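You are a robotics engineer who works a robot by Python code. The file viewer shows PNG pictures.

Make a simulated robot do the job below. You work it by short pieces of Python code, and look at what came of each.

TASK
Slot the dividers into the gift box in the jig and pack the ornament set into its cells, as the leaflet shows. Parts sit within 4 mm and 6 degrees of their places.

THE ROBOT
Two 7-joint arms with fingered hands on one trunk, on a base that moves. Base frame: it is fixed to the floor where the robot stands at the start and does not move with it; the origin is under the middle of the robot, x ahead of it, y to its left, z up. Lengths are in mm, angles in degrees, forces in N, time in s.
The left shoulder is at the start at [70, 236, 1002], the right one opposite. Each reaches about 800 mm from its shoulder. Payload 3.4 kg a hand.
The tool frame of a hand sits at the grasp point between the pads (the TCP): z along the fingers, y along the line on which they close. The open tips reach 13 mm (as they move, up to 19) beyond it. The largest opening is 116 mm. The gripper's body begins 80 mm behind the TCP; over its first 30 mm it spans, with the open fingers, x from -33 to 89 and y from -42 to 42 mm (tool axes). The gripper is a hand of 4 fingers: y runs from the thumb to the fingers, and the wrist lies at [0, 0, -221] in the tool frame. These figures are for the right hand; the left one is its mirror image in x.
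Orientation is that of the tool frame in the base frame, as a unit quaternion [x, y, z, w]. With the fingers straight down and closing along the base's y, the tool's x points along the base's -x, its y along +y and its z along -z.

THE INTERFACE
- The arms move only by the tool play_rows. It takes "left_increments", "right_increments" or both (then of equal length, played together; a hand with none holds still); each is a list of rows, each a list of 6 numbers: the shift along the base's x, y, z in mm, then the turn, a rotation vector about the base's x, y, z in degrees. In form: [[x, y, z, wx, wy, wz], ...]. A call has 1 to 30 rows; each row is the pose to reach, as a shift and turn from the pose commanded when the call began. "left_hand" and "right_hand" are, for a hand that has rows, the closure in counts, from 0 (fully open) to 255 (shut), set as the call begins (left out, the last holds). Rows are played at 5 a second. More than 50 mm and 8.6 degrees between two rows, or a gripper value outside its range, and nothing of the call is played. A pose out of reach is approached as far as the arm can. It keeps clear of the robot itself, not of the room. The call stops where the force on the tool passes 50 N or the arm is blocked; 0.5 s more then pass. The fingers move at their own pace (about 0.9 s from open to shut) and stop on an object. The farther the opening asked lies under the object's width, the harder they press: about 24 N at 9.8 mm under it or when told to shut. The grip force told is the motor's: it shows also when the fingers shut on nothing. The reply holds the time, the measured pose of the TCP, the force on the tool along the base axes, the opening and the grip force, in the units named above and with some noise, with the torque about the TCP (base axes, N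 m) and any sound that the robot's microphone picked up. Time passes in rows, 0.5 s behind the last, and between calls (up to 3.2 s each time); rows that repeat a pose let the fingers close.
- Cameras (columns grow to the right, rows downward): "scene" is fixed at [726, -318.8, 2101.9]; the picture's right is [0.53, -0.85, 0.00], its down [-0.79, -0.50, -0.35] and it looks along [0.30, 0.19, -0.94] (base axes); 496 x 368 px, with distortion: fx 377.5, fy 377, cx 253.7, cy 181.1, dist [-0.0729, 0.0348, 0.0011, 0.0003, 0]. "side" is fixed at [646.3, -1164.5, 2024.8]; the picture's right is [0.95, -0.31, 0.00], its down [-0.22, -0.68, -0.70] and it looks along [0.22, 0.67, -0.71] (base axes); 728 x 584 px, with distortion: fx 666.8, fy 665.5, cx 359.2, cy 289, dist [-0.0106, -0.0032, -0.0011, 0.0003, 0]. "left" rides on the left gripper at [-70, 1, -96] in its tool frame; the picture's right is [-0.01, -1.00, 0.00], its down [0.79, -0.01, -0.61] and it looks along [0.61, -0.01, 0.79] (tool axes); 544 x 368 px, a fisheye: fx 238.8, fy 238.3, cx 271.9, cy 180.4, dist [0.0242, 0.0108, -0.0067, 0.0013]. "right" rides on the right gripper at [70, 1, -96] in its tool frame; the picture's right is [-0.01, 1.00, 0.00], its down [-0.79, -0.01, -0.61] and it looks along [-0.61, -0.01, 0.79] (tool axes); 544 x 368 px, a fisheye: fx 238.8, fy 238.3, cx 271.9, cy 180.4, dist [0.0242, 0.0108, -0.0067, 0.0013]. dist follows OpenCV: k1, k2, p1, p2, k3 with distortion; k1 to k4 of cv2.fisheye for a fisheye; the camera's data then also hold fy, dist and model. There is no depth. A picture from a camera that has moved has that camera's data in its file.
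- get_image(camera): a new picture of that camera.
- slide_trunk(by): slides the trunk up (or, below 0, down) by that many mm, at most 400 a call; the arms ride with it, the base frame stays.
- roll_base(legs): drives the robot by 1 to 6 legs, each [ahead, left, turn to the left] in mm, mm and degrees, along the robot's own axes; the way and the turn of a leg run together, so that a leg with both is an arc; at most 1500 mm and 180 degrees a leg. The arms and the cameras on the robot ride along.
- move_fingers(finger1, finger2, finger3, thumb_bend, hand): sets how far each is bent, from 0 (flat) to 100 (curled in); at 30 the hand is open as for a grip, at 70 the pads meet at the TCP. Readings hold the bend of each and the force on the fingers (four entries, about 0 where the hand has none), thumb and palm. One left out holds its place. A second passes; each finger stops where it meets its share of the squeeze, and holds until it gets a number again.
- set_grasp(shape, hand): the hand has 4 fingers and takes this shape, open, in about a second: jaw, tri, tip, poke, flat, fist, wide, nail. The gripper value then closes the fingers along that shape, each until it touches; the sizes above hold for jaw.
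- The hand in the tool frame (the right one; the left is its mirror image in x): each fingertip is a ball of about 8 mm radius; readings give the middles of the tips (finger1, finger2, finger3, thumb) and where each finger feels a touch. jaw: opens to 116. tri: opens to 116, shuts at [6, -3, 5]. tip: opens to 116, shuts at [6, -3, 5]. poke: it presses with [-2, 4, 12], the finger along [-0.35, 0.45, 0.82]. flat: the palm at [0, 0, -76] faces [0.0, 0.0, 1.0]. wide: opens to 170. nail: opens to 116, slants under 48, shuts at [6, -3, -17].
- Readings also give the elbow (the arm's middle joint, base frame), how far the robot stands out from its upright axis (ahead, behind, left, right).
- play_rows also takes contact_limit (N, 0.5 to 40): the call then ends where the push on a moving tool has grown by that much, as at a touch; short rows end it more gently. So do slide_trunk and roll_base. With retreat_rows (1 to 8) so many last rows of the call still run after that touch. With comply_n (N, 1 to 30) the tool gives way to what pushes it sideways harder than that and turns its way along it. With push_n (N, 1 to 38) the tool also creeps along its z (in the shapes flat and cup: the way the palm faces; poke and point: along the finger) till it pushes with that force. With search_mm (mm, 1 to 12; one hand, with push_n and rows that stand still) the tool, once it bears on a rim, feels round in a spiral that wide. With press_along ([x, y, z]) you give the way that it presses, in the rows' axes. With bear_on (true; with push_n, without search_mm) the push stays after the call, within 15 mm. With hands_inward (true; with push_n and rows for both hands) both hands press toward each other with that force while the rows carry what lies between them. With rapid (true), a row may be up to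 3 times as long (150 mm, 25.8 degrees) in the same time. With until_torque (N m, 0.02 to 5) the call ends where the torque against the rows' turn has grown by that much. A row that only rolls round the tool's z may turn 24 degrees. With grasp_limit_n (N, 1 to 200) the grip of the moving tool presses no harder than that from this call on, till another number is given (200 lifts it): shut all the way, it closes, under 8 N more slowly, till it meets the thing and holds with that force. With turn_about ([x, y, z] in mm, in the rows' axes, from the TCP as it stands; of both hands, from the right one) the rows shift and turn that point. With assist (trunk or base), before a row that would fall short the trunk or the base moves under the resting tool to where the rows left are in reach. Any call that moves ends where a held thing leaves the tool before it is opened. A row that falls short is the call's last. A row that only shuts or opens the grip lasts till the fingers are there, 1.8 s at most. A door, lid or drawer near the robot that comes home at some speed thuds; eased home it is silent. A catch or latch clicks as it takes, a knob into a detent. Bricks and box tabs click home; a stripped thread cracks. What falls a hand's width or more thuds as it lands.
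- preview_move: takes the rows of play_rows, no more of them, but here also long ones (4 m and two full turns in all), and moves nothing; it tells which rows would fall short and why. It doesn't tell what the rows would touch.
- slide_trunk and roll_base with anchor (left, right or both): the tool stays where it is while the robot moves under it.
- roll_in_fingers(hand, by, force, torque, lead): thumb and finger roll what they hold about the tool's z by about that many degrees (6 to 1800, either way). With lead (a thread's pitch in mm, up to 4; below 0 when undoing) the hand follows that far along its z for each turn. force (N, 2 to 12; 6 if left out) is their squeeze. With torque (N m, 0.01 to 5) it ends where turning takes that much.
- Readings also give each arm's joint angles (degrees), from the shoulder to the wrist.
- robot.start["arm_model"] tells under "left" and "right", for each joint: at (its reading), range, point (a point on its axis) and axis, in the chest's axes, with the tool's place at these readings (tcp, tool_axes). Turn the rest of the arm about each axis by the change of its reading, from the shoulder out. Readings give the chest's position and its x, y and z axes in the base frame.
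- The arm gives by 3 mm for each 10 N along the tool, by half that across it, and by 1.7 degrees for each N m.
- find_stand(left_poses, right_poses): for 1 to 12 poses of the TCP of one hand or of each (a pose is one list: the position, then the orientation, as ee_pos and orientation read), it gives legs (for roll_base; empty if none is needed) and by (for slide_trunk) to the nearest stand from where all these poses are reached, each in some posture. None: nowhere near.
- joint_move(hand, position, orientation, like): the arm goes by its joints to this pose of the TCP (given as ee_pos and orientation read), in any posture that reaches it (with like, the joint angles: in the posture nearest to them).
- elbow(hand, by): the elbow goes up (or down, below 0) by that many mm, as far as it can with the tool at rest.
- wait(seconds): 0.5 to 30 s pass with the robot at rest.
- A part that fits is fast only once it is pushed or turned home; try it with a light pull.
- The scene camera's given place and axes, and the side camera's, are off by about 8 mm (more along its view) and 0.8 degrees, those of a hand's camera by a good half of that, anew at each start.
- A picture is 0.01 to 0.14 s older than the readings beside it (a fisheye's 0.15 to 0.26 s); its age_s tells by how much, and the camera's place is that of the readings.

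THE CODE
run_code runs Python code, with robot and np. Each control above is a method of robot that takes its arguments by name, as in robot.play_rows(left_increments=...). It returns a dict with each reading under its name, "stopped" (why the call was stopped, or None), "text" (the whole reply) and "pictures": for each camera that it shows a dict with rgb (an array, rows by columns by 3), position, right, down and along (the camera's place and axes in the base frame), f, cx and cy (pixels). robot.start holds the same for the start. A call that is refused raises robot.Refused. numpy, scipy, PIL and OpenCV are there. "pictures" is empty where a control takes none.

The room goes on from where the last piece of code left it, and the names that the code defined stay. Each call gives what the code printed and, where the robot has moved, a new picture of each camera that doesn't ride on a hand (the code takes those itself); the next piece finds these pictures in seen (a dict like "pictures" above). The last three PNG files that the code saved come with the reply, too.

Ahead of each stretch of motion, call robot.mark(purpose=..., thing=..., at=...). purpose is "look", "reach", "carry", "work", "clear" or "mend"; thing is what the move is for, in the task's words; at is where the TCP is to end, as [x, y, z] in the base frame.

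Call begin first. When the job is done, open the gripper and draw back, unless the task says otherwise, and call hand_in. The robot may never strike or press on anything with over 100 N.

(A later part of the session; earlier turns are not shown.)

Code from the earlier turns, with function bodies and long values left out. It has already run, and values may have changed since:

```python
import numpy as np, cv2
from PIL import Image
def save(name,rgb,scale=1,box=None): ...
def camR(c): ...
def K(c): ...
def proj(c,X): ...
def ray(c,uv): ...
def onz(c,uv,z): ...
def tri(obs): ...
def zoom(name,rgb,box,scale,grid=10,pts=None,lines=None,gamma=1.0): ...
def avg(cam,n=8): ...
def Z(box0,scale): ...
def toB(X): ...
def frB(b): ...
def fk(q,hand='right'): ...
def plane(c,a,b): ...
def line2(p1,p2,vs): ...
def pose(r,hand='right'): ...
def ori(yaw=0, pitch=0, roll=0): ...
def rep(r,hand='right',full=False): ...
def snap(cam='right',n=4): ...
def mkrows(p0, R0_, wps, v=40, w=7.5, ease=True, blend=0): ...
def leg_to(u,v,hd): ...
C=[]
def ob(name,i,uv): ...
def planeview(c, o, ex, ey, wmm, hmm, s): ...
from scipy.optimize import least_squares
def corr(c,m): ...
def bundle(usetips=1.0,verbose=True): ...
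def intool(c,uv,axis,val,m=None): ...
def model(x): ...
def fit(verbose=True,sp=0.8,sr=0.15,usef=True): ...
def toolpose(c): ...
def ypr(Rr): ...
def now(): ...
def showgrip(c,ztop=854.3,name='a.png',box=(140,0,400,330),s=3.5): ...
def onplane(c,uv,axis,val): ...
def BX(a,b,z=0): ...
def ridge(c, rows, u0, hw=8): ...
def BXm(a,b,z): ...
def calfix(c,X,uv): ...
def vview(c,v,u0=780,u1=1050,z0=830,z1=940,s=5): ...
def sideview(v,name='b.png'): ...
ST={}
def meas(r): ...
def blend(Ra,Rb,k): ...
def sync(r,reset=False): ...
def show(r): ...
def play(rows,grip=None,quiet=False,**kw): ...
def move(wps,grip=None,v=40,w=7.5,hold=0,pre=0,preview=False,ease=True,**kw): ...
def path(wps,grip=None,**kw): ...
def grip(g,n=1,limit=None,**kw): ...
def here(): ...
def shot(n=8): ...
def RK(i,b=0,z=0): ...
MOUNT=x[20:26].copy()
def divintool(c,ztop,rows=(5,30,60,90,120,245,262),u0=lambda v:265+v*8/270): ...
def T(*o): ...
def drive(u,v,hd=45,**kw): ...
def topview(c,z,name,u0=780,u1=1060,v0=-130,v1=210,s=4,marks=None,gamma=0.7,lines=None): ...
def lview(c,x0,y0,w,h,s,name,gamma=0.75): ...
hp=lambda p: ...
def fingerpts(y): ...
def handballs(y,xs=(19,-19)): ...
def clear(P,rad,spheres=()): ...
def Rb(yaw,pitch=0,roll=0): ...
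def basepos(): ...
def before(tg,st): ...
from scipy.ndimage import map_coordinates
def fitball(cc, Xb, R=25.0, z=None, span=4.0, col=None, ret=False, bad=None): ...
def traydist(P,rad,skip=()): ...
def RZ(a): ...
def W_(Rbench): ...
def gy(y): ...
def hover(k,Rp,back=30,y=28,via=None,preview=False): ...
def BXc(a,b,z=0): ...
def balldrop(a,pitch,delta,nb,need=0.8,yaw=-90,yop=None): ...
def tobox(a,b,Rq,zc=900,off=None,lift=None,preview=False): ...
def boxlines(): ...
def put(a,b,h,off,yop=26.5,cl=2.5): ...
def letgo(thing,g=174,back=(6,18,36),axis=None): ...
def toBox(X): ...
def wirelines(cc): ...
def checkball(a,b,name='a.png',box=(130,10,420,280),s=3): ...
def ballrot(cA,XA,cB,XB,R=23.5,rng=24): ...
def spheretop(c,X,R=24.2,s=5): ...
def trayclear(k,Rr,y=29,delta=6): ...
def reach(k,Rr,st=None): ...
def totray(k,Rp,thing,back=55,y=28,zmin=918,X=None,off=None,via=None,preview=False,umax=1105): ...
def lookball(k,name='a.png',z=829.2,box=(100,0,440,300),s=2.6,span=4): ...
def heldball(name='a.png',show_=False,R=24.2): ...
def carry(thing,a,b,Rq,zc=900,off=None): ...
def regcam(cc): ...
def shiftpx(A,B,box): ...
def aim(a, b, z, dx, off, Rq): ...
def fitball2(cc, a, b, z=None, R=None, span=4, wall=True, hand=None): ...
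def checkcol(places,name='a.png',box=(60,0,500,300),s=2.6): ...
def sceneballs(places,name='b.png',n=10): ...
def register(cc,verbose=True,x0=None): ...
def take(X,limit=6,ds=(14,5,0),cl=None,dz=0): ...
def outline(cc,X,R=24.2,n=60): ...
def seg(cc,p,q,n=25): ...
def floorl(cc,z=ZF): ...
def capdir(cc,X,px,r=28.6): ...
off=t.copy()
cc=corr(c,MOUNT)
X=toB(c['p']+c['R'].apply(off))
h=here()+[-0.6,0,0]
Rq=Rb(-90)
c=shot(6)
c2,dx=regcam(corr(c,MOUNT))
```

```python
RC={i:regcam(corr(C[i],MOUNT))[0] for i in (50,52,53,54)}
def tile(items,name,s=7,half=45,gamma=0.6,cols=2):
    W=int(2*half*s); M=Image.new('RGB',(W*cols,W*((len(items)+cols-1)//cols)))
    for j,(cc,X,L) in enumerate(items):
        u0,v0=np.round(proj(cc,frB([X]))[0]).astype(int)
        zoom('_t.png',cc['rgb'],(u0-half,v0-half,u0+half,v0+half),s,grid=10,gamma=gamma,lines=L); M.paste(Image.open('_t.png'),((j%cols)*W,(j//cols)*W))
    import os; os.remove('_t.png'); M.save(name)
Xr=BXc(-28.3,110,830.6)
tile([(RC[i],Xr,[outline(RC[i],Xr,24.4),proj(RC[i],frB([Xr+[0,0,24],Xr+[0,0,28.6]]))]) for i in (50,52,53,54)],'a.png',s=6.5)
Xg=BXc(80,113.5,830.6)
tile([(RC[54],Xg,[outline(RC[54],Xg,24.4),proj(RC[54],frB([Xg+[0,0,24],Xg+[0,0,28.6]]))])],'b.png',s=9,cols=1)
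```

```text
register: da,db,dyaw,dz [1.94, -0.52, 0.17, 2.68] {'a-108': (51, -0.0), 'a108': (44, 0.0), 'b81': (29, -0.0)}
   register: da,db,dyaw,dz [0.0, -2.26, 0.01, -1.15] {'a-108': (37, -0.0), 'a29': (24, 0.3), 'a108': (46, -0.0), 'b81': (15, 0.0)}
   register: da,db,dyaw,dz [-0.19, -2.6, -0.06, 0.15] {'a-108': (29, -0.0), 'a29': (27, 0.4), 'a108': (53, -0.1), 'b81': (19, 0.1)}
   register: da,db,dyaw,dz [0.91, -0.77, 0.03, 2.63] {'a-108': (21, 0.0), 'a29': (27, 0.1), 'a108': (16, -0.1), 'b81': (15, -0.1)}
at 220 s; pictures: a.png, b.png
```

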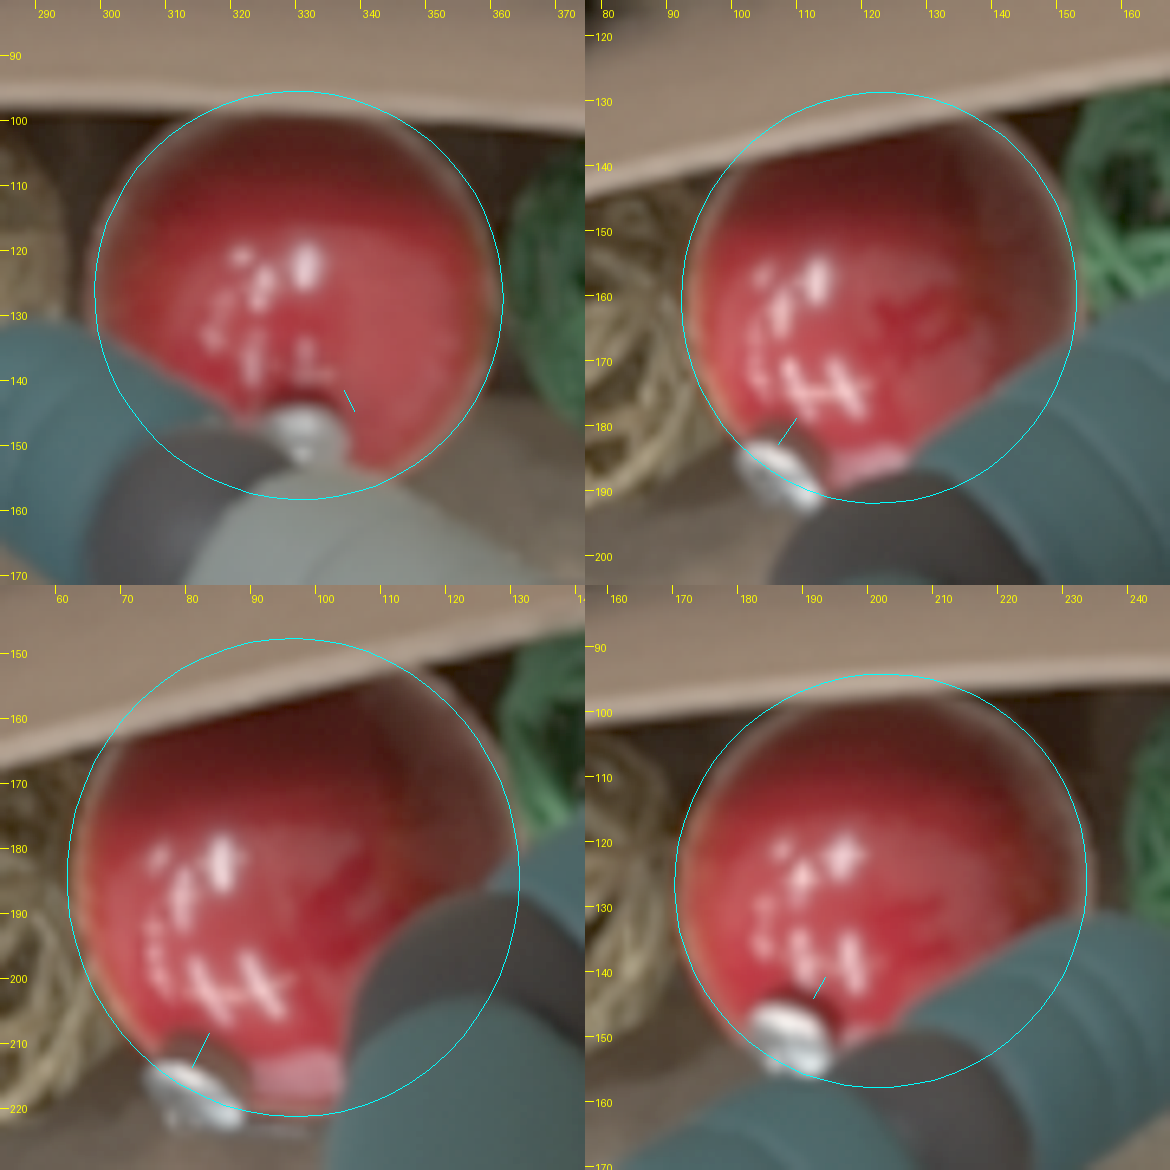

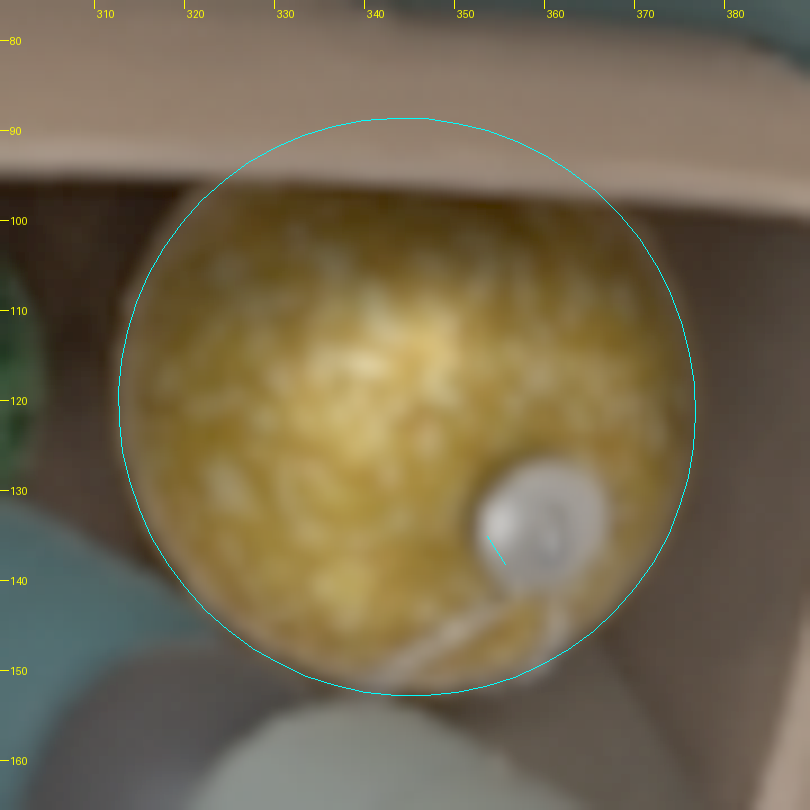

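```python
Xr=BXc(-28.3,109.7,830.9)
for i,px in ((50,(331.5,149.5)),(52,(107.5,188)),(53,(81.5,218.5)),(54,(188,151))): capdir(RC[i],Xr,px,29)
capdir(RC[54],BXc(80,114.2,830.9),(360,134.3),29)
```

```text
cap tilt toward u -9.6, toward v -6.7
   cap tilt toward u -3.5, toward v -7.1
   cap tilt toward u -2.9, toward v -5.7
   cap tilt toward u -7.2, toward v -9.7
   cap tilt toward u 4.5, toward v 5.0
at 220 s; pictures: none, as the robot has not moved
```

```python
Rq=Rb(-90); ZO=np.zeros(3)
robot.mark(purpose='mend',thing='gold bauble, left column',at=frB(BXc(79,76,856)).tolist())
tg=aim(81,113.3-14.5-19,857.5,dx,ZO,Rq)
r=move([(tg+[-8,5,26],W_(Rq)),(tg+[0,0,9],W_(Rq))],v=30)
```

```text
t 221.0 stop None | est [997.8 118.8 867.1] [-90.1, -0.16, -0.14] meas [997.3 118.3 866.9] F [ 1.  -0.1  0. ] M [-0.01, 0.01, 0.0] gap 7.2 grip 0.0 ff [0.0, 0.1, 0.0, 0.0, 0.0, 0.0]
   tips [[18.7, 12.7, 5.1], [-18.7, 12.0, 5.1], [-19.3, -11.8, 4.3], [19.3, -12.6, 5.2]] q [80.4, 46.9, -85.6, 78.4, 84.2, -86.2, 75.9] chest 1145.8 base [405.8 -64.6] 44.6
at 221 s; pictures: scene, side
```

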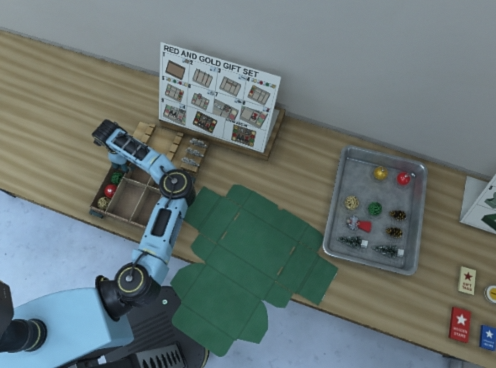

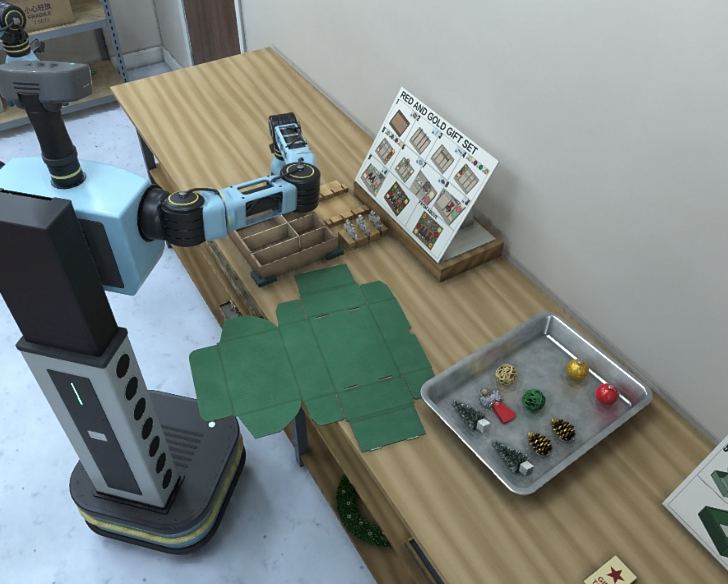

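```python
c=shot(6); c2,dx=regcam(corr(c,MOUNT)); print('tcp in box',toBox(toB(c['p'])-[dx[0],dx[1],dx[3]]))
Xg=BXc(81,113.3,830.9)
tile([(c2,Xg,[outline(c2,Xg,24.8),proj(c2,frB([Xg+[0,0,24],Xg+[0,0,29]]))])],'a.png',s=7,half=60,cols=1)
zoom('b.png',c['rgb'],(0,0,544,368),2,grid=0,gamma=0.8,lines=wirelines(c2))
```

```text
shot 55
   register: da,db,dyaw,dz [1.11, -2.63, -0.48, -2.42] {'a-108': (36, -0.3), 'a29': (17, 0.4), 'a108': (42, 0.0), 'b-14': (15, 0.3), 'b81': (32, -0.1)}
tcp in box [ 80.1  80.9 869.5]
at 221 s; pictures: a.png, b.png
```

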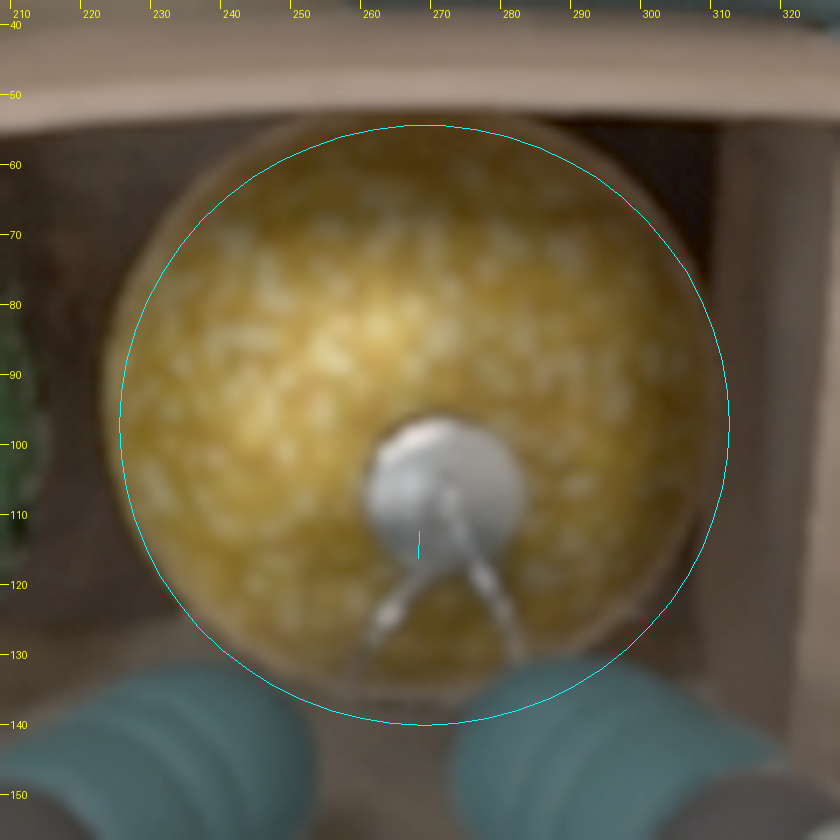

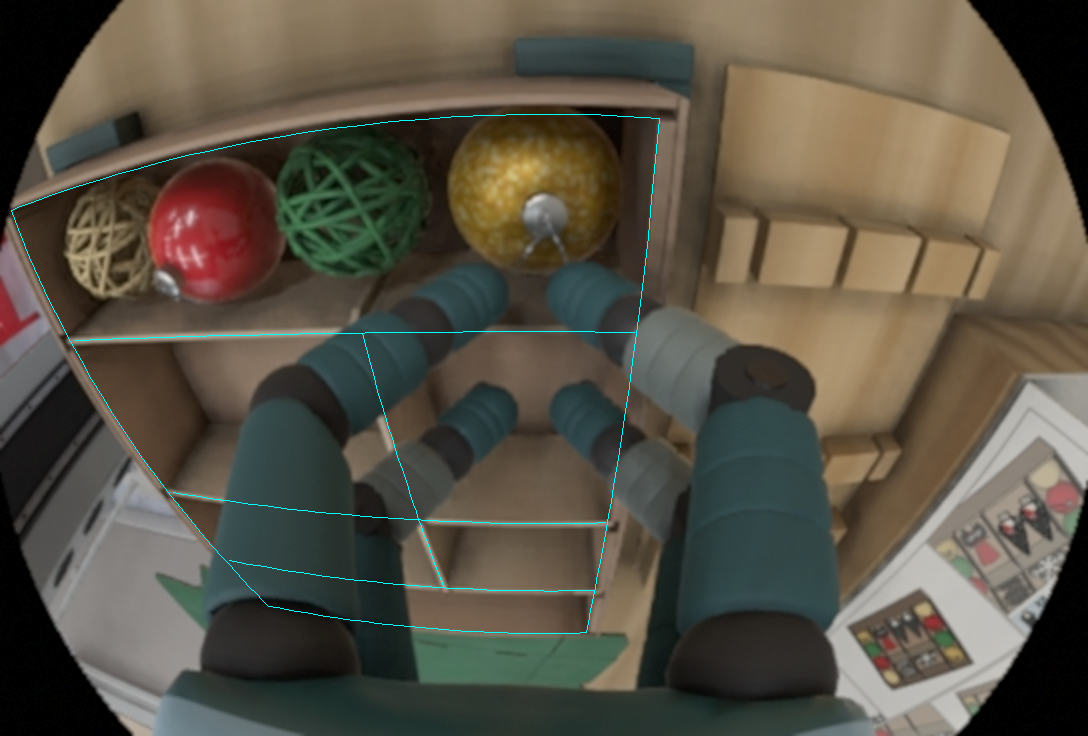

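```python
h=here(); print(h)
r=path([(h+[-0.3,1.5,z],W_(Rq)) for z in (-4,-7,-9,-10.5)],contact_limit=1.8); print(r['right_touch'])
```

```text
[998.4 119.4 867.4]
t 222.3 stop stopped in row 4 (right hand): the force on the tool changed by as much as was asked; the commanded pose now lies on the row's line, as far along as the tool got | est [998.8 120.7 860.6] [-90.13, -0.08, -0.05] meas [998.8 120.7 860.6] F [-0.9  1.3 -0.1] M [0.01, -0.02, -0.03] gap 7.0 grip 0.0 ff [0.0, 0.0, 0.1, 0.1, 0.1, 0.0]
   tips [[18.7, 12.7, 5.1], [-18.7, 12.0, 5.1], [-19.3, -11.8, 4.3], [19.3, -12.6, 5.2]] q [79.7, 46.3, -85.6, 77.7, 83.7, -85.5, 75.8] chest 1145.7 base [405.8 -64.6] 44.6
   >> stopped in row 4 (right hand): the force on the tool changed by as much as was asked; the commanded pose now lies on the row's line, as far along as the tool got
Traceback (most recent call last):
  File "code156", line 2, in <module>
    r=path([(h+[-0.3,1.5,z],W_(Rq)) for z in (-4,-7,-9,-10.5)],contact_limit=1.8); print(r['right_touch'])
                                                                                         ~^^^^^^^^^^^^^^^
KeyError: 'right_touch'
at 222 s; pictures: scene, side
```

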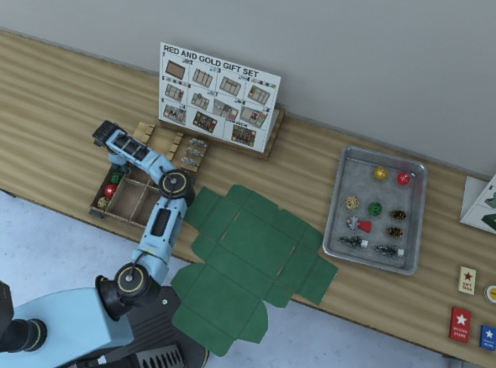

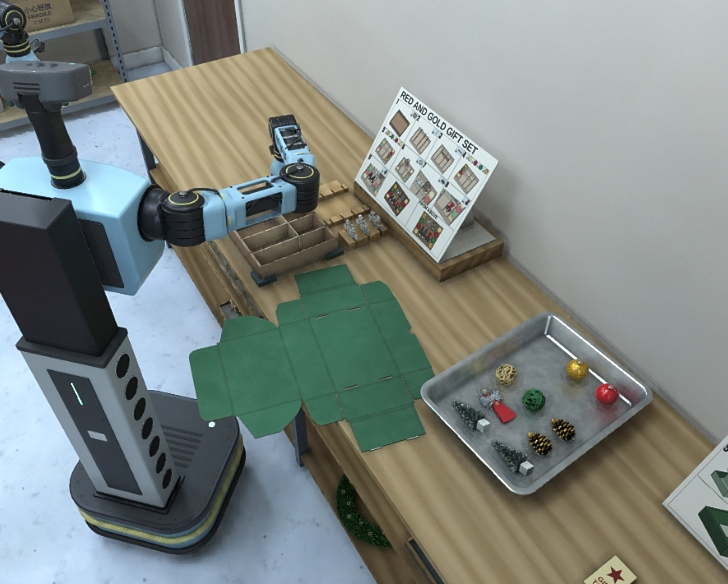

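```python
h=here(); print(h)
r=path([(h+[-1.2,0,z],W_(Rq)) for z in (-2,-3.6)],contact_limit=3.2); print(r.get('right_touch'))
```

```text
[998.8 120.7 860.6]
t 223.3 stop None | est [997.5 120.1 857.7] [-89.86, 0.19, 0.27] meas [997.4 119.9 857.9] F [ 0.7 -0.5  1.7] M [0.07, -0.02, 0.02] gap 7.0 grip 0.1 ff [1.7, 0.1, 0.0, 0.0, 0.9, 0.1]
   tips [[18.7, 12.7, 5.1], [-18.7, 12.0, 5.1], [-19.3, -11.8, 4.3], [19.3, -12.6, 5.2]] q [79.3, 47.0, -85.5, 78.9, 83.3, -84.8, 76.0] chest 1145.8 base [405.8 -64.6] 44.5
[[22.4, 14.2, 14.3], None, None, [22.8, -14.2, 14.1]]
at 223 s; pictures: scene, side
```

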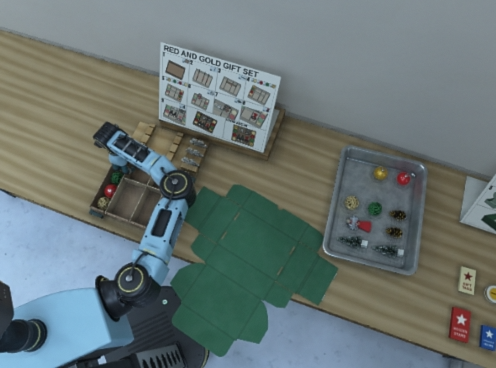

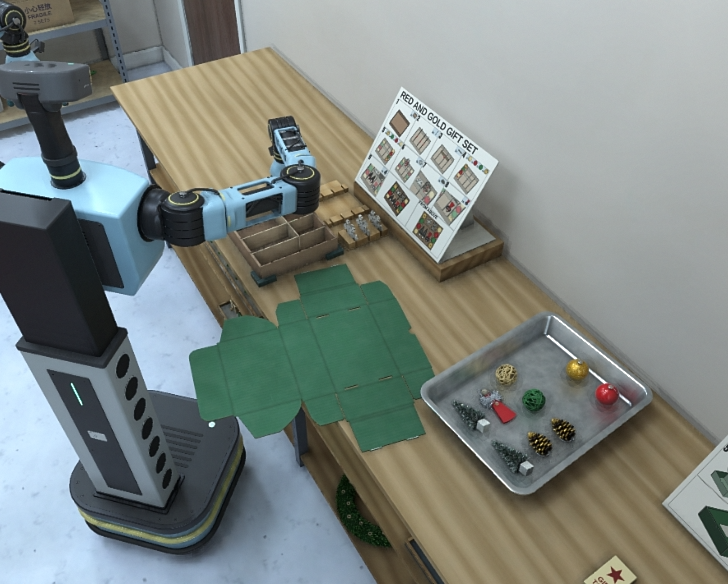

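```python
def baub(a,b,name='a.png',half=60,s=7):
    c=shot(6); c2,dx=regcam(corr(c,MOUNT)); print('tcp in box',toBox(toB(c['p'])-[dx[0],dx[1],dx[3]]))
    Xg=BXc(a,b,830.9); print('centre px',proj(c2,frB([Xg,Xg+[0,0,29]])))
    tile([(c2,Xg,[outline(c2,Xg,24.8),proj(c2,frB([Xg+[0,0,24],Xg+[0,0,29]]))])],name,s=s,half=half,cols=1); return c2,dx
c2,dx=baub(79.6,115)
```

```text
shot 56
   register: da,db,dyaw,dz [-1.02, -1.65, -0.17, -1.13] {'a-108': (34, -0.0), 'a29': (17, 0.0), 'a108': (43, -0.3), 'b-14': (5, 1.2), 'b81': (37, -0.1)}
tcp in box [ 81.9  81.2 858.8]
centre px [[261.6 100.6]
 [259.1 121.6]]
at 223 s; pictures: a.png
```

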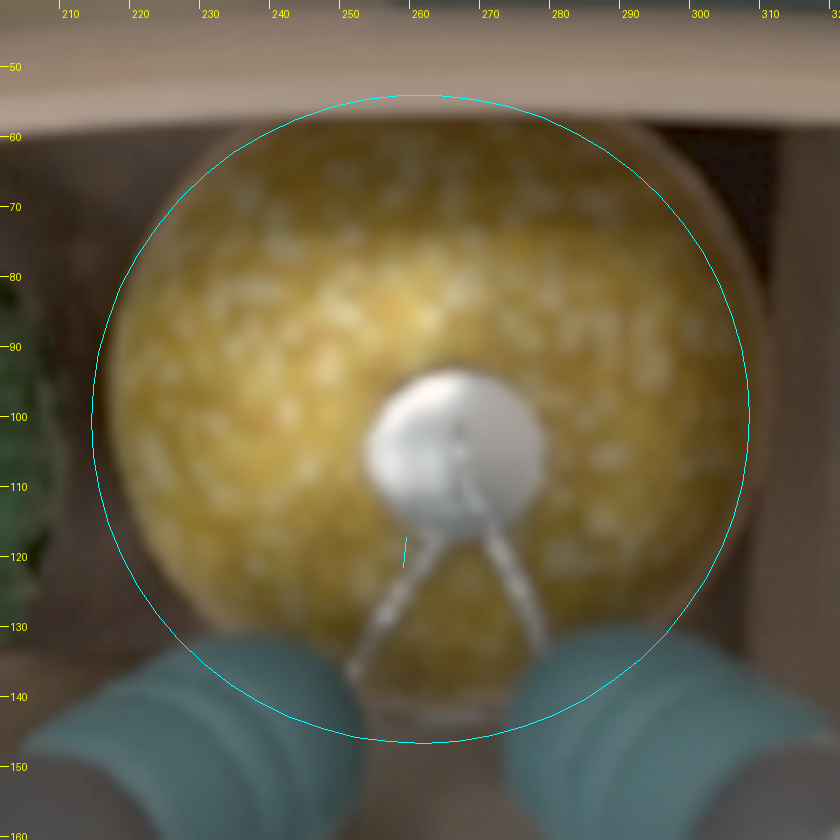

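```python
h=here()
r=path([(h+np.array([-0.3,-6.8,-2.0])*f,W_(Rq)) for f in (0.2,0.5,0.8,1.0)]); print(r.get('right_touch'))
```

```text
t 224.7 stop None | est [997.2 113.4 855. ] [-89.83, 0.15, 0.16] meas [997.2 113.4 854.9] F [ 0.2 -0.6 -0.1] M [0.03, -0.01, 0.05] gap 6.5 grip 0.1 ff [0.1, 0.0, 0.1, 0.0, 0.0, 0.1]
   tips [[18.7, 12.7, 5.1], [-18.7, 12.0, 5.1], [-19.3, -11.8, 4.3], [19.3, -12.6, 5.2]] q [78.7, 48.1, -85.5, 80.0, 83.1, -84.4, 76.0] chest 1145.7 base [405.8 -64.6] 44.6
None
at 225 s; pictures: scene, side
```

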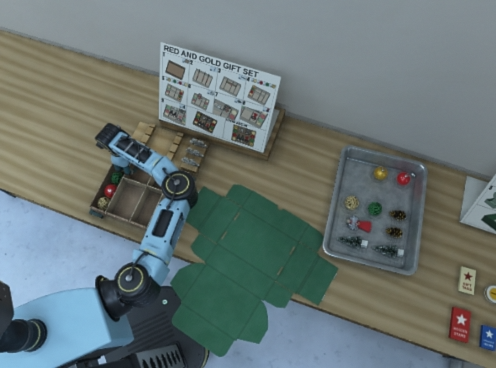

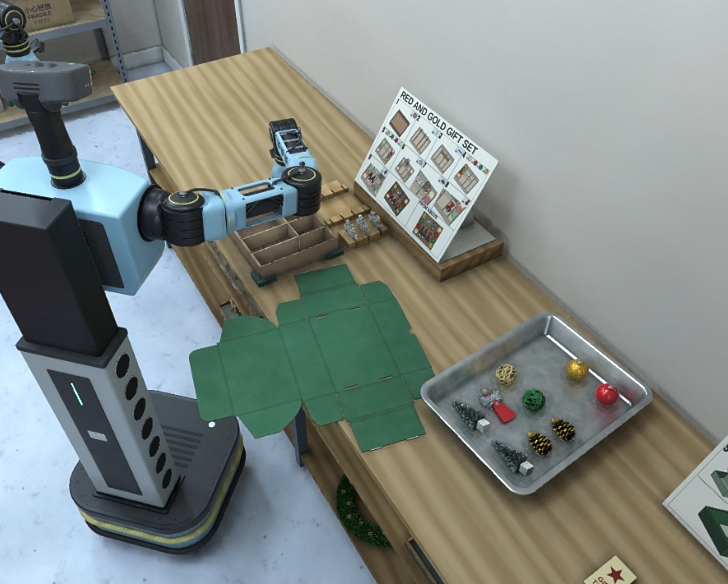

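```python
c2,dx=baub(80.5,112.4)
```

```text
shot 57
   register: da,db,dyaw,dz [0.34, -2.09, -0.5, 0.85] {'a-108': (31, -0.2), 'a29': (16, 1.0), 'a108': (43, -0.1), 'b-14': (7, 0.9), 'b81': (34, -0.1)}
tcp in box [ 80.3  75.  854.2]
centre px [[267.4  97.5]
 [266.2 119. ]]
at 225 s; pictures: a.png
```

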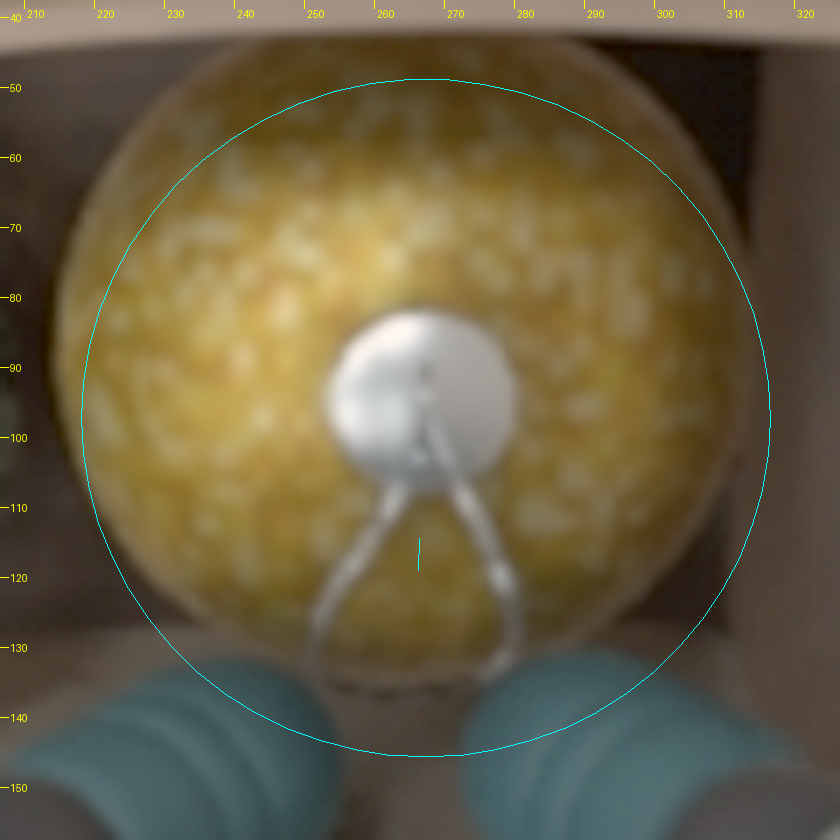

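```python
h=here(); b0=np.array([996.6,113.4+15.5,862.6])
r=path([(h+[0,1.5,5],W_(Rq)),(b0+[0,-7,3.5],W_(Rq)),(b0+[0,0,2.5],W_(Rq)),(b0,W_(Rq))]); print(r.get('right_touch'))
```

```text
t 225.9 stop None | est [996.3 129.7 863.5] [-89.89, -0.21, 0.14] meas [996.1 130.1 863.4] F [0.9 0.5 2.9] M [0.04, -0.04, -0.02] gap 6.1 grip 0.1 ff [2.3, 0.0, 0.0, 0.0, 0.0, 0.1]
   tips [[18.7, 12.7, 5.1], [-18.7, 12.0, 5.1], [-19.3, -11.8, 4.3], [19.3, -12.6, 5.2]] q [79.6, 44.7, -84.8, 76.2, 83.6, -86.0, 75.5] chest 1145.8 base [405.8 -64.6] 44.5
[[23.5, 12.5, 13.5], None, None, None]
at 226 s; pictures: scene, side
```

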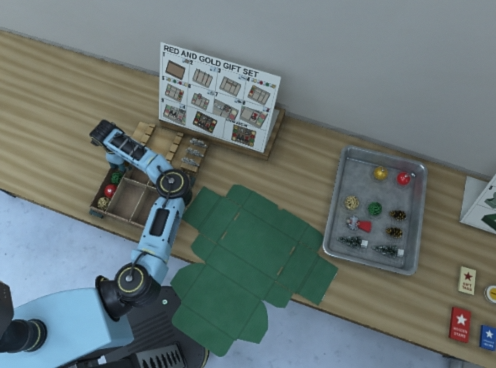

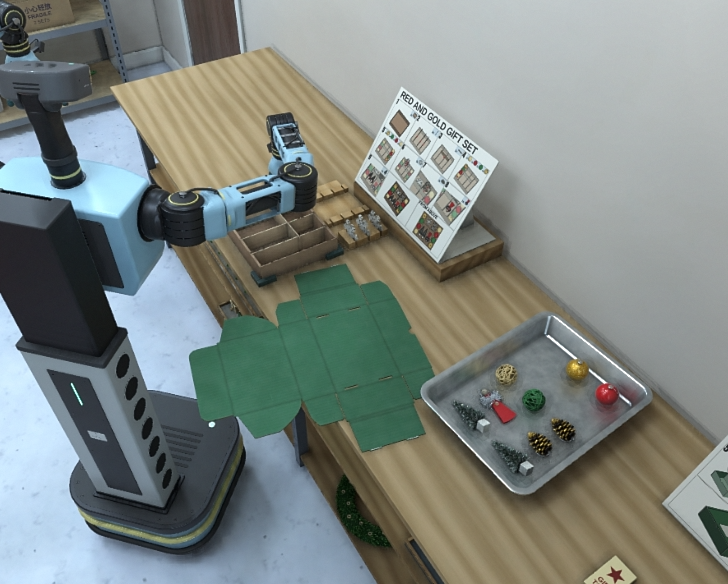

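```python
c2,dx=baub(79.5,116.5)
```

```text
shot 58
   register: da,db,dyaw,dz [0.37, -2.03, -0.49, -0.19] {'a-108': (33, -0.2), 'a29': (17, 0.7), 'a108': (42, -0.1), 'b-14': (3, 0.1), 'b81': (32, 0.0)}
tcp in box [ 79.4  91.3 863.6]
centre px [[268.1 112.8]
 [266.9 135.4]]
at 226 s; pictures: a.png
```

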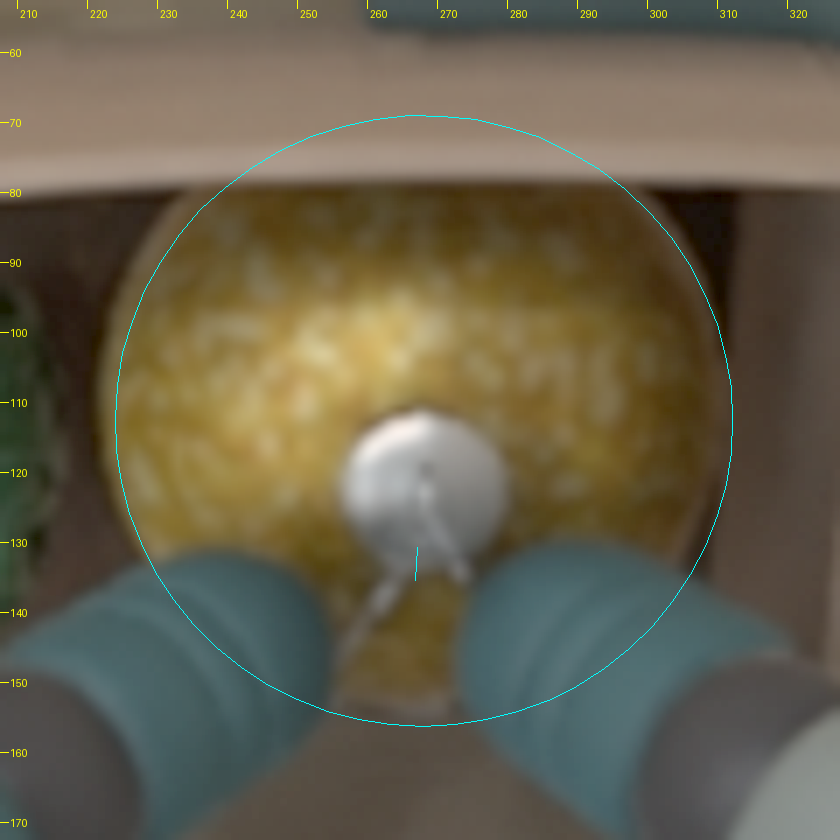

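```python
h=here()
r=path([(h+np.array([0.2,-7.0,-0.9])*f,ST['cR']) for f in (0,0.12,0.3,0.5,0.7,0.88,1.0)],push_n=3.5); print(r.get('right_touch'))
```

```text
t 228.1 stop None | est [996.1 122.5 860.9] [-89.77, -0.49, 0.31] meas [996.1 122.5 860.9] F [-0.8 -0.9  5.2] M [0.11, -0.01, -0.01] gap 8.6 grip 3.5 ff [2.0, 0.0, 0.0, 0.1, 3.4, 0.0]
   tips [[18.9, 6.2, 1.6], [-19.6, 5.7, 3.4], [-19.9, -6.4, 2.3], [19.1, -9.0, 2.3]] q [79.1, 46.2, -84.7, 77.7, 83.6, -85.7, 75.5] chest 1145.6 base [405.8 -64.6] 44.5
[[23.1, 5.1, 10.2], None, None, [22.8, -8.8, 11.1]]
at 228 s; pictures: scene, side
```

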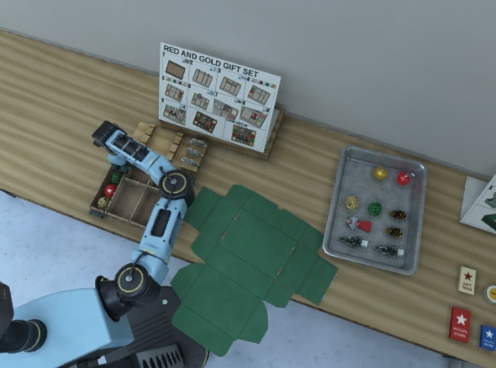

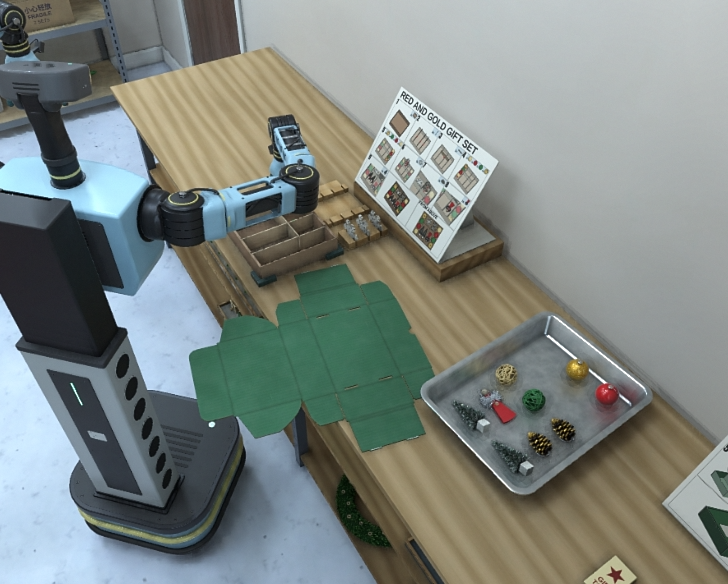

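```python
c2,dx=baub(79,113.5)
```

```text
shot 59
   register: da,db,dyaw,dz [-0.1, -1.9, -0.45, 0.07] {'a-108': (31, -0.2), 'a29': (16, 0.2), 'a108': (44, -0.1), 'b-14': (3, 0.4), 'b81': (29, -0.3)}
tcp in box [ 79.6  83.9 860.8]
centre px [[266.8 107.3]
 [264.9 129.2]]
at 228 s; pictures: a.png
```

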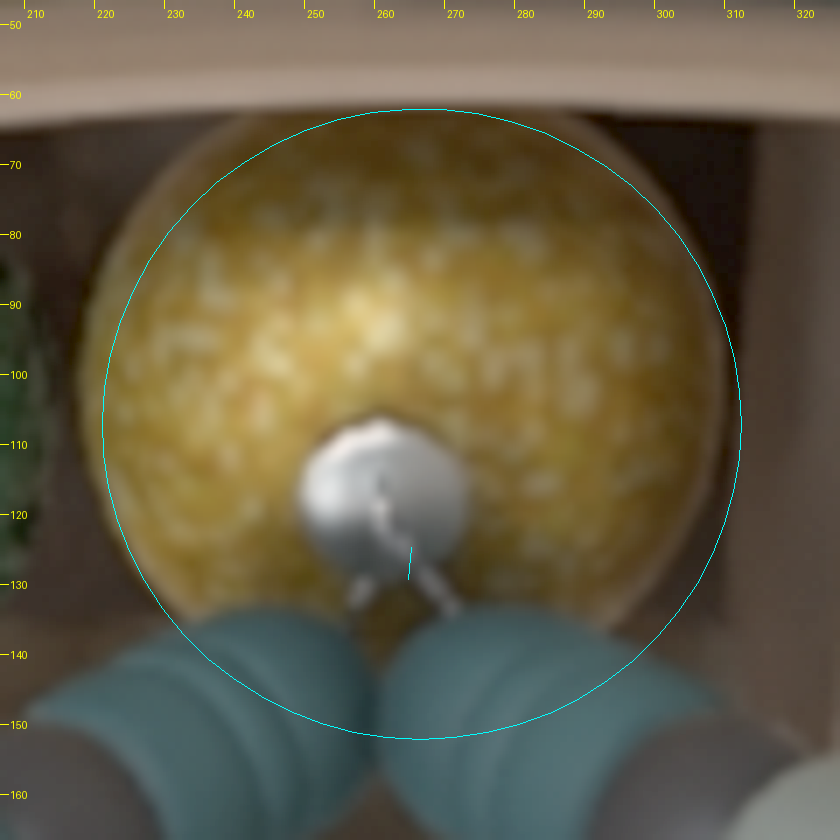

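```python
def fitrim(cc,a,b,R=24.8,z=830.9,span=3.0):
    # outline by the fall of brightness or redness at the limb, fingers and walls left out
    g=cc['rgb'].astype(float); cp=toB(cc['position']); X=BXc(a,b,z)
    for sp in (span,span*0.6):
        d=X-cp; D=np.linalg.norm(d); d/=D; e1=np.cross(d,[1,0,0.01]); e1/=np.linalg.norm(e1); e2=np.cross(d,e1); rr=np.linspace(R-sp,R+sp,41); rays=[]
        for an in np.linspace(0,2*np.pi,120,endpoint=False):
            th=np.arcsin(rr/D); dirs=np.cos(th)[:,None]*d+np.sin(th)[:,None]*(np.cos(an)*e1+np.sin(an)*e2)
            q=toBox(cp+dirs*((856-cp[2])/dirs[:,2])[:,None])
            if np.abs(q[-1,1])>139 or np.abs(q[-1,0])>107 or np.abs(q[-1,1])<84: continue
            uv=proj(cc,frB(cp+dirs*100))
            if uv[:,1].min()<1 or uv[:,1].max()>335: continue
            px=np.array([map_coordinates(g[...,k],[uv[:,1],uv[:,0]],order=1) for k in range(3)]).T
            if (px[:,2]>px[:,0]*0.95).any(): continue
            gr=-np.gradient(np.convolve(px[:,0]+0.5*px[:,1],np.ones(3)/3,'same'))[3:-3]
            if gr.max()<0.9: continue
            k=np.where(gr>=0.6*gr.max())[0][-1]
            while k>0 and gr[k-1]>gr[k]: k-=1
            rays.append(dirs[k+3])
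        rays=np.array(rays)
        s=least_squares(lambda x:np.r_[np.linalg.norm(np.cross(rays,np.array([x[0],x[1],z])-cp),axis=1)-x[2],(x[2]-R)*1.0],[X[0],X[1],R],loss='cauchy',f_scale=0.3); X=np.array([s.x[0],s.x[1],z])
    print('   rim: in box',toBox(X)[:2],'R %.1f'%s.x[2],'inliers',int((np.abs(s.fun)<0.5).sum()),'of',len(rays)); return X,proj(cc,frB(cp+rays*100))
def walledge(cc,sg=1,aa=np.arange(-60,100,10.)):
    g=cc['rgb'].astype(float).mean(2); out=[]
    for a in aa:
        ds=np.arange(-4,4.01,0.2); uv=proj(cc,frB([BXc(a,sg*(140.6+d),856) for d in ds])); pr=map_coordinates(g,[uv[:,1],uv[:,0]],order=1); out.append(ds[np.gradient(pr).argmax()])
    return np.round(out,1)
IT=[]
for i,(a,b),px in ((55,(79.6,115),(272.2,107)),(57,(78.8,117.5),(267,95)),(58,(78.4,117.5),(268.3,122.5)),(59,(77.7,116),(261.3,117.7))):
    cc=regcam(corr(C[i],MOUNT))[0]; X,e=fitrim(cc,a,b); capdir(cc,X,px,29); print('   wall',walledge(cc,1,np.arange(40,101,10.)))
    IT.append((cc,X,[outline(cc,X,24.8),e]))
tile(IT,'a.png',s=5,half=60)
```

```text
register: da,db,dyaw,dz [1.11, -2.63, -0.48, -2.42] {'a-108': (36, -0.3), 'a29': (17, 0.4), 'a108': (42, 0.0), 'b-14': (15, 0.3), 'b81': (32, -0.1)}
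   rim: in box [ 80.2 115.7] R 24.9 inliers 62 of 64
   cap tilt toward u 5.3, toward v 4.2
   wall [1.8 1.8 2.2 2.2 2.4 2.  2.2]
   register: da,db,dyaw,dz [0.34, -2.09, -0.5, 0.85] {'a-108': (31, -0.2), 'a29': (16, 1.0), 'a108': (43, -0.1), 'b-14': (7, 0.9), 'b81': (34, -0.1)}
   rim: in box [ 79.1 118.1] R 24.7 inliers 68 of 68
   cap tilt toward u 3.5, toward v 8.4
   wall [1.8 1.8 2.  2.  2.  2.  2. ]
   register: da,db,dyaw,dz [0.37, -2.03, -0.49, -0.19] {'a-108': (33, -0.2), 'a29': (17, 0.7), 'a108': (42, -0.1), 'b-14': (3, 0.1), 'b81': (32, 0.0)}
   rim: in box [ 78.7 118.4] R 24.9 inliers 40 of 42
   cap tilt toward u 2.9, toward v 8.7
   wall [1.4 1.8 1.8 1.8 2.  1.8 2.2]
   register: da,db,dyaw,dz [-0.1, -1.9, -0.45, 0.07] {'a-108': (31, -0.2), 'a29': (16, 0.2), 'a108': (44, -0.1), 'b-14': (3, 0.4), 'b81': (29, -0.3)}
   rim: in box [ 77.6 116.7] R 24.7 inliers 60 of 59
   cap tilt toward u -0.1, toward v 4.4
   wall [1.8 1.8 2.  2.2 2.2 2.2 2.2]
at 228 s; pictures: a.png
```

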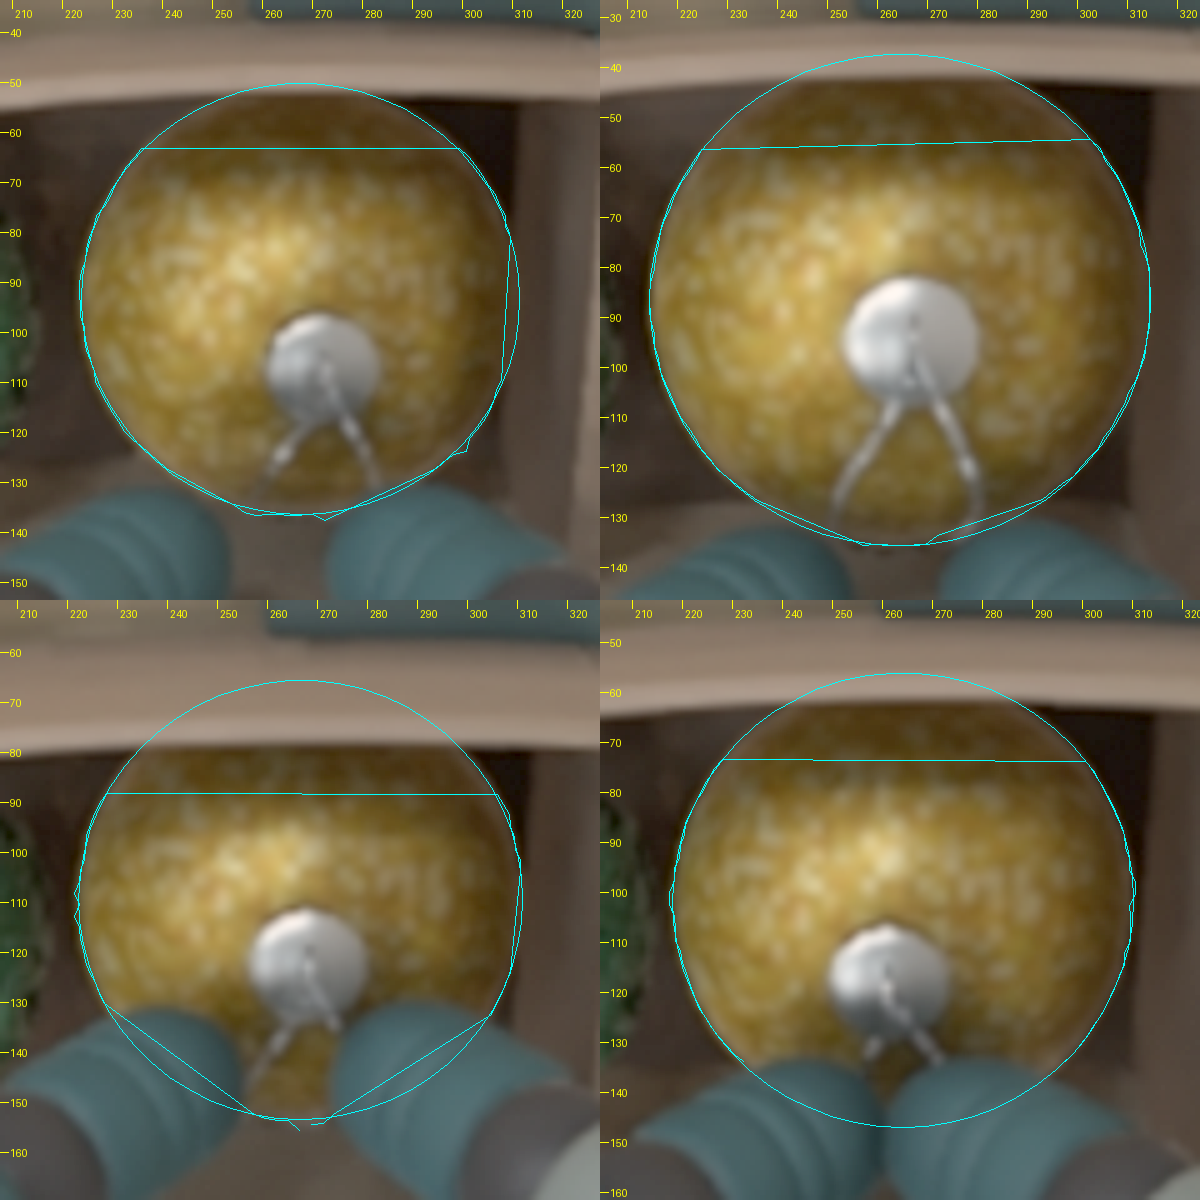

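```python
h=here()
r=path([(h+np.array([2.6,-5.2,-1.0])*f,ST['cR']) for f in (0.1,0.3,0.55,0.8,1.0)],push_n=4.5); print(r.get('right_touch'))
```

```text
t 229.1 stop stopped in row 3 (right hand): the held thing left the tool; the commanded pose is now the measured one | est [996.6 121.8 862.2] [-89.64, -0.62, 0.37] meas [996.6 121.8 862.2] F [-0.6 -0.2  4.1] M [0.06, 0.04, 0.03] gap 8.0 grip 0.1 ff [0.0, 0.0, 0.0, 0.0, 3.6, 0.0]
   tips [[19.3, 11.9, 5.4], [-19.0, 12.1, 5.3], [-19.0, -12.4, 4.8], [18.9, -12.7, 4.4]] q [79.1, 46.3, -84.5, 77.6, 83.8, -85.8, 75.1] chest 1145.5 base [405.8 -64.6] 44.6
   >> stopped in row 3 (right hand): the held thing left the tool; the commanded pose is now the measured one
[None, None, None, [23.0, -14.6, 13.7]]
at 229 s; pictures: scene, side
```

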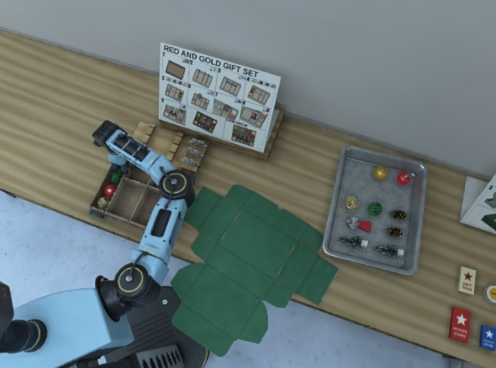

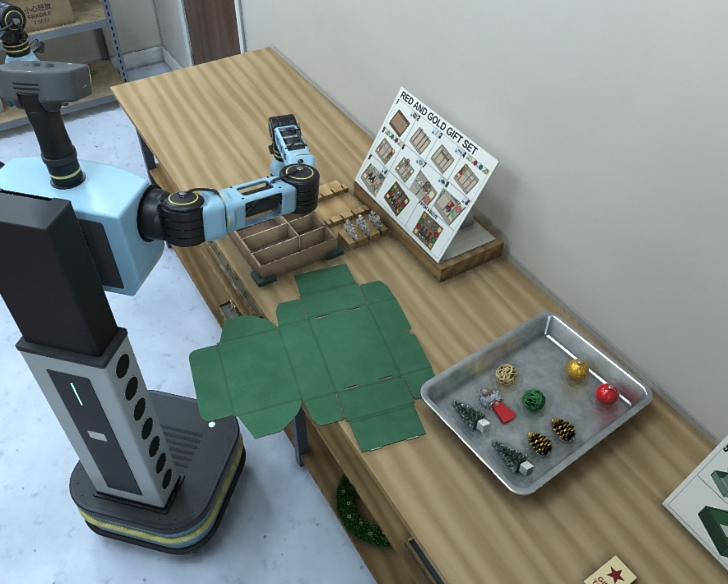

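```python
def capfit(cc,X,guess=None):
    # the cap: grey disc near the pole
    g=cc['rgb'].astype(float); p0=proj(cc,frB([X+[0,0,29]]))[0] if guess is None else np.array(guess,float)
    D=np.linalg.norm(toB(cc['position'])-X-[0,0,29]); rp=5.3/D*cc['f']
    grey=((g[...,2]+4)/(g[...,0]+4)>0.72)&((g[...,2]+4)/(g[...,0]+4)<1.12)&(g.sum(2)>150)
    import cv2
    k=np.zeros((41,41),np.float32); yy,xx=np.mgrid[-20:21,-20:21]; rr=np.hypot(xx,yy); k[rr<rp]=1; k[(rr>=rp)&(rr<rp+3)]=-0.8
    sc=cv2.filter2D(grey.astype(np.float32),-1,k); yy,xx=np.mgrid[:368,:544]; sc[np.hypot(xx-p0[0],yy-p0[1])>3*rp]=-1e9
    w=np.maximum(sc-0.9*sc.max(),0); return np.array([(w*xx).sum(),(w*yy).sum()])/w.sum()
def baub(a,b,name='a.png',half=60,s=7,new=True):
    c=shot(6) if new else C[-1]; c2,dx=regcam(corr(c,MOUNT)); print('tcp in box',toBox(toB(c['p'])-[dx[0],dx[1],dx[3]]),'wall',np.median(walledge(c2,np.sign(b),np.clip(a+np.arange(-30,31,10.),-100,100))))
    X,e=fitrim(c2,a,b); px=capfit(c2,X); n=capdir(c2,X,px,29)
    tile([(c2,X,[outline(c2,X,24.8),proj(c2,frB([X+[0,0,24],X+[0,0,29]])),px+np.array([[-2,0],[2,0]]),px+np.array([[0,-2],[0,2]])])],name,s=s,half=half,cols=1); return c2,dx
c2,dx=baub(79,114)
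```

```text
shot 60
   register: da,db,dyaw,dz [0.19, -1.72, -0.56, 0.33] {'a-108': (31, -0.0), 'a29': (17, 0.2), 'a108': (47, 0.1), 'b-14': (6, 0.5), 'b81': (29, -0.0)}
tcp in box [ 79.8  83.  861.9] wall 2.6
   rim: in box [ 75.8 115.8] R 24.8 inliers 39 of 47
   cap tilt toward u -5.3, toward v 3.3
at 229 s; pictures: a.png
```

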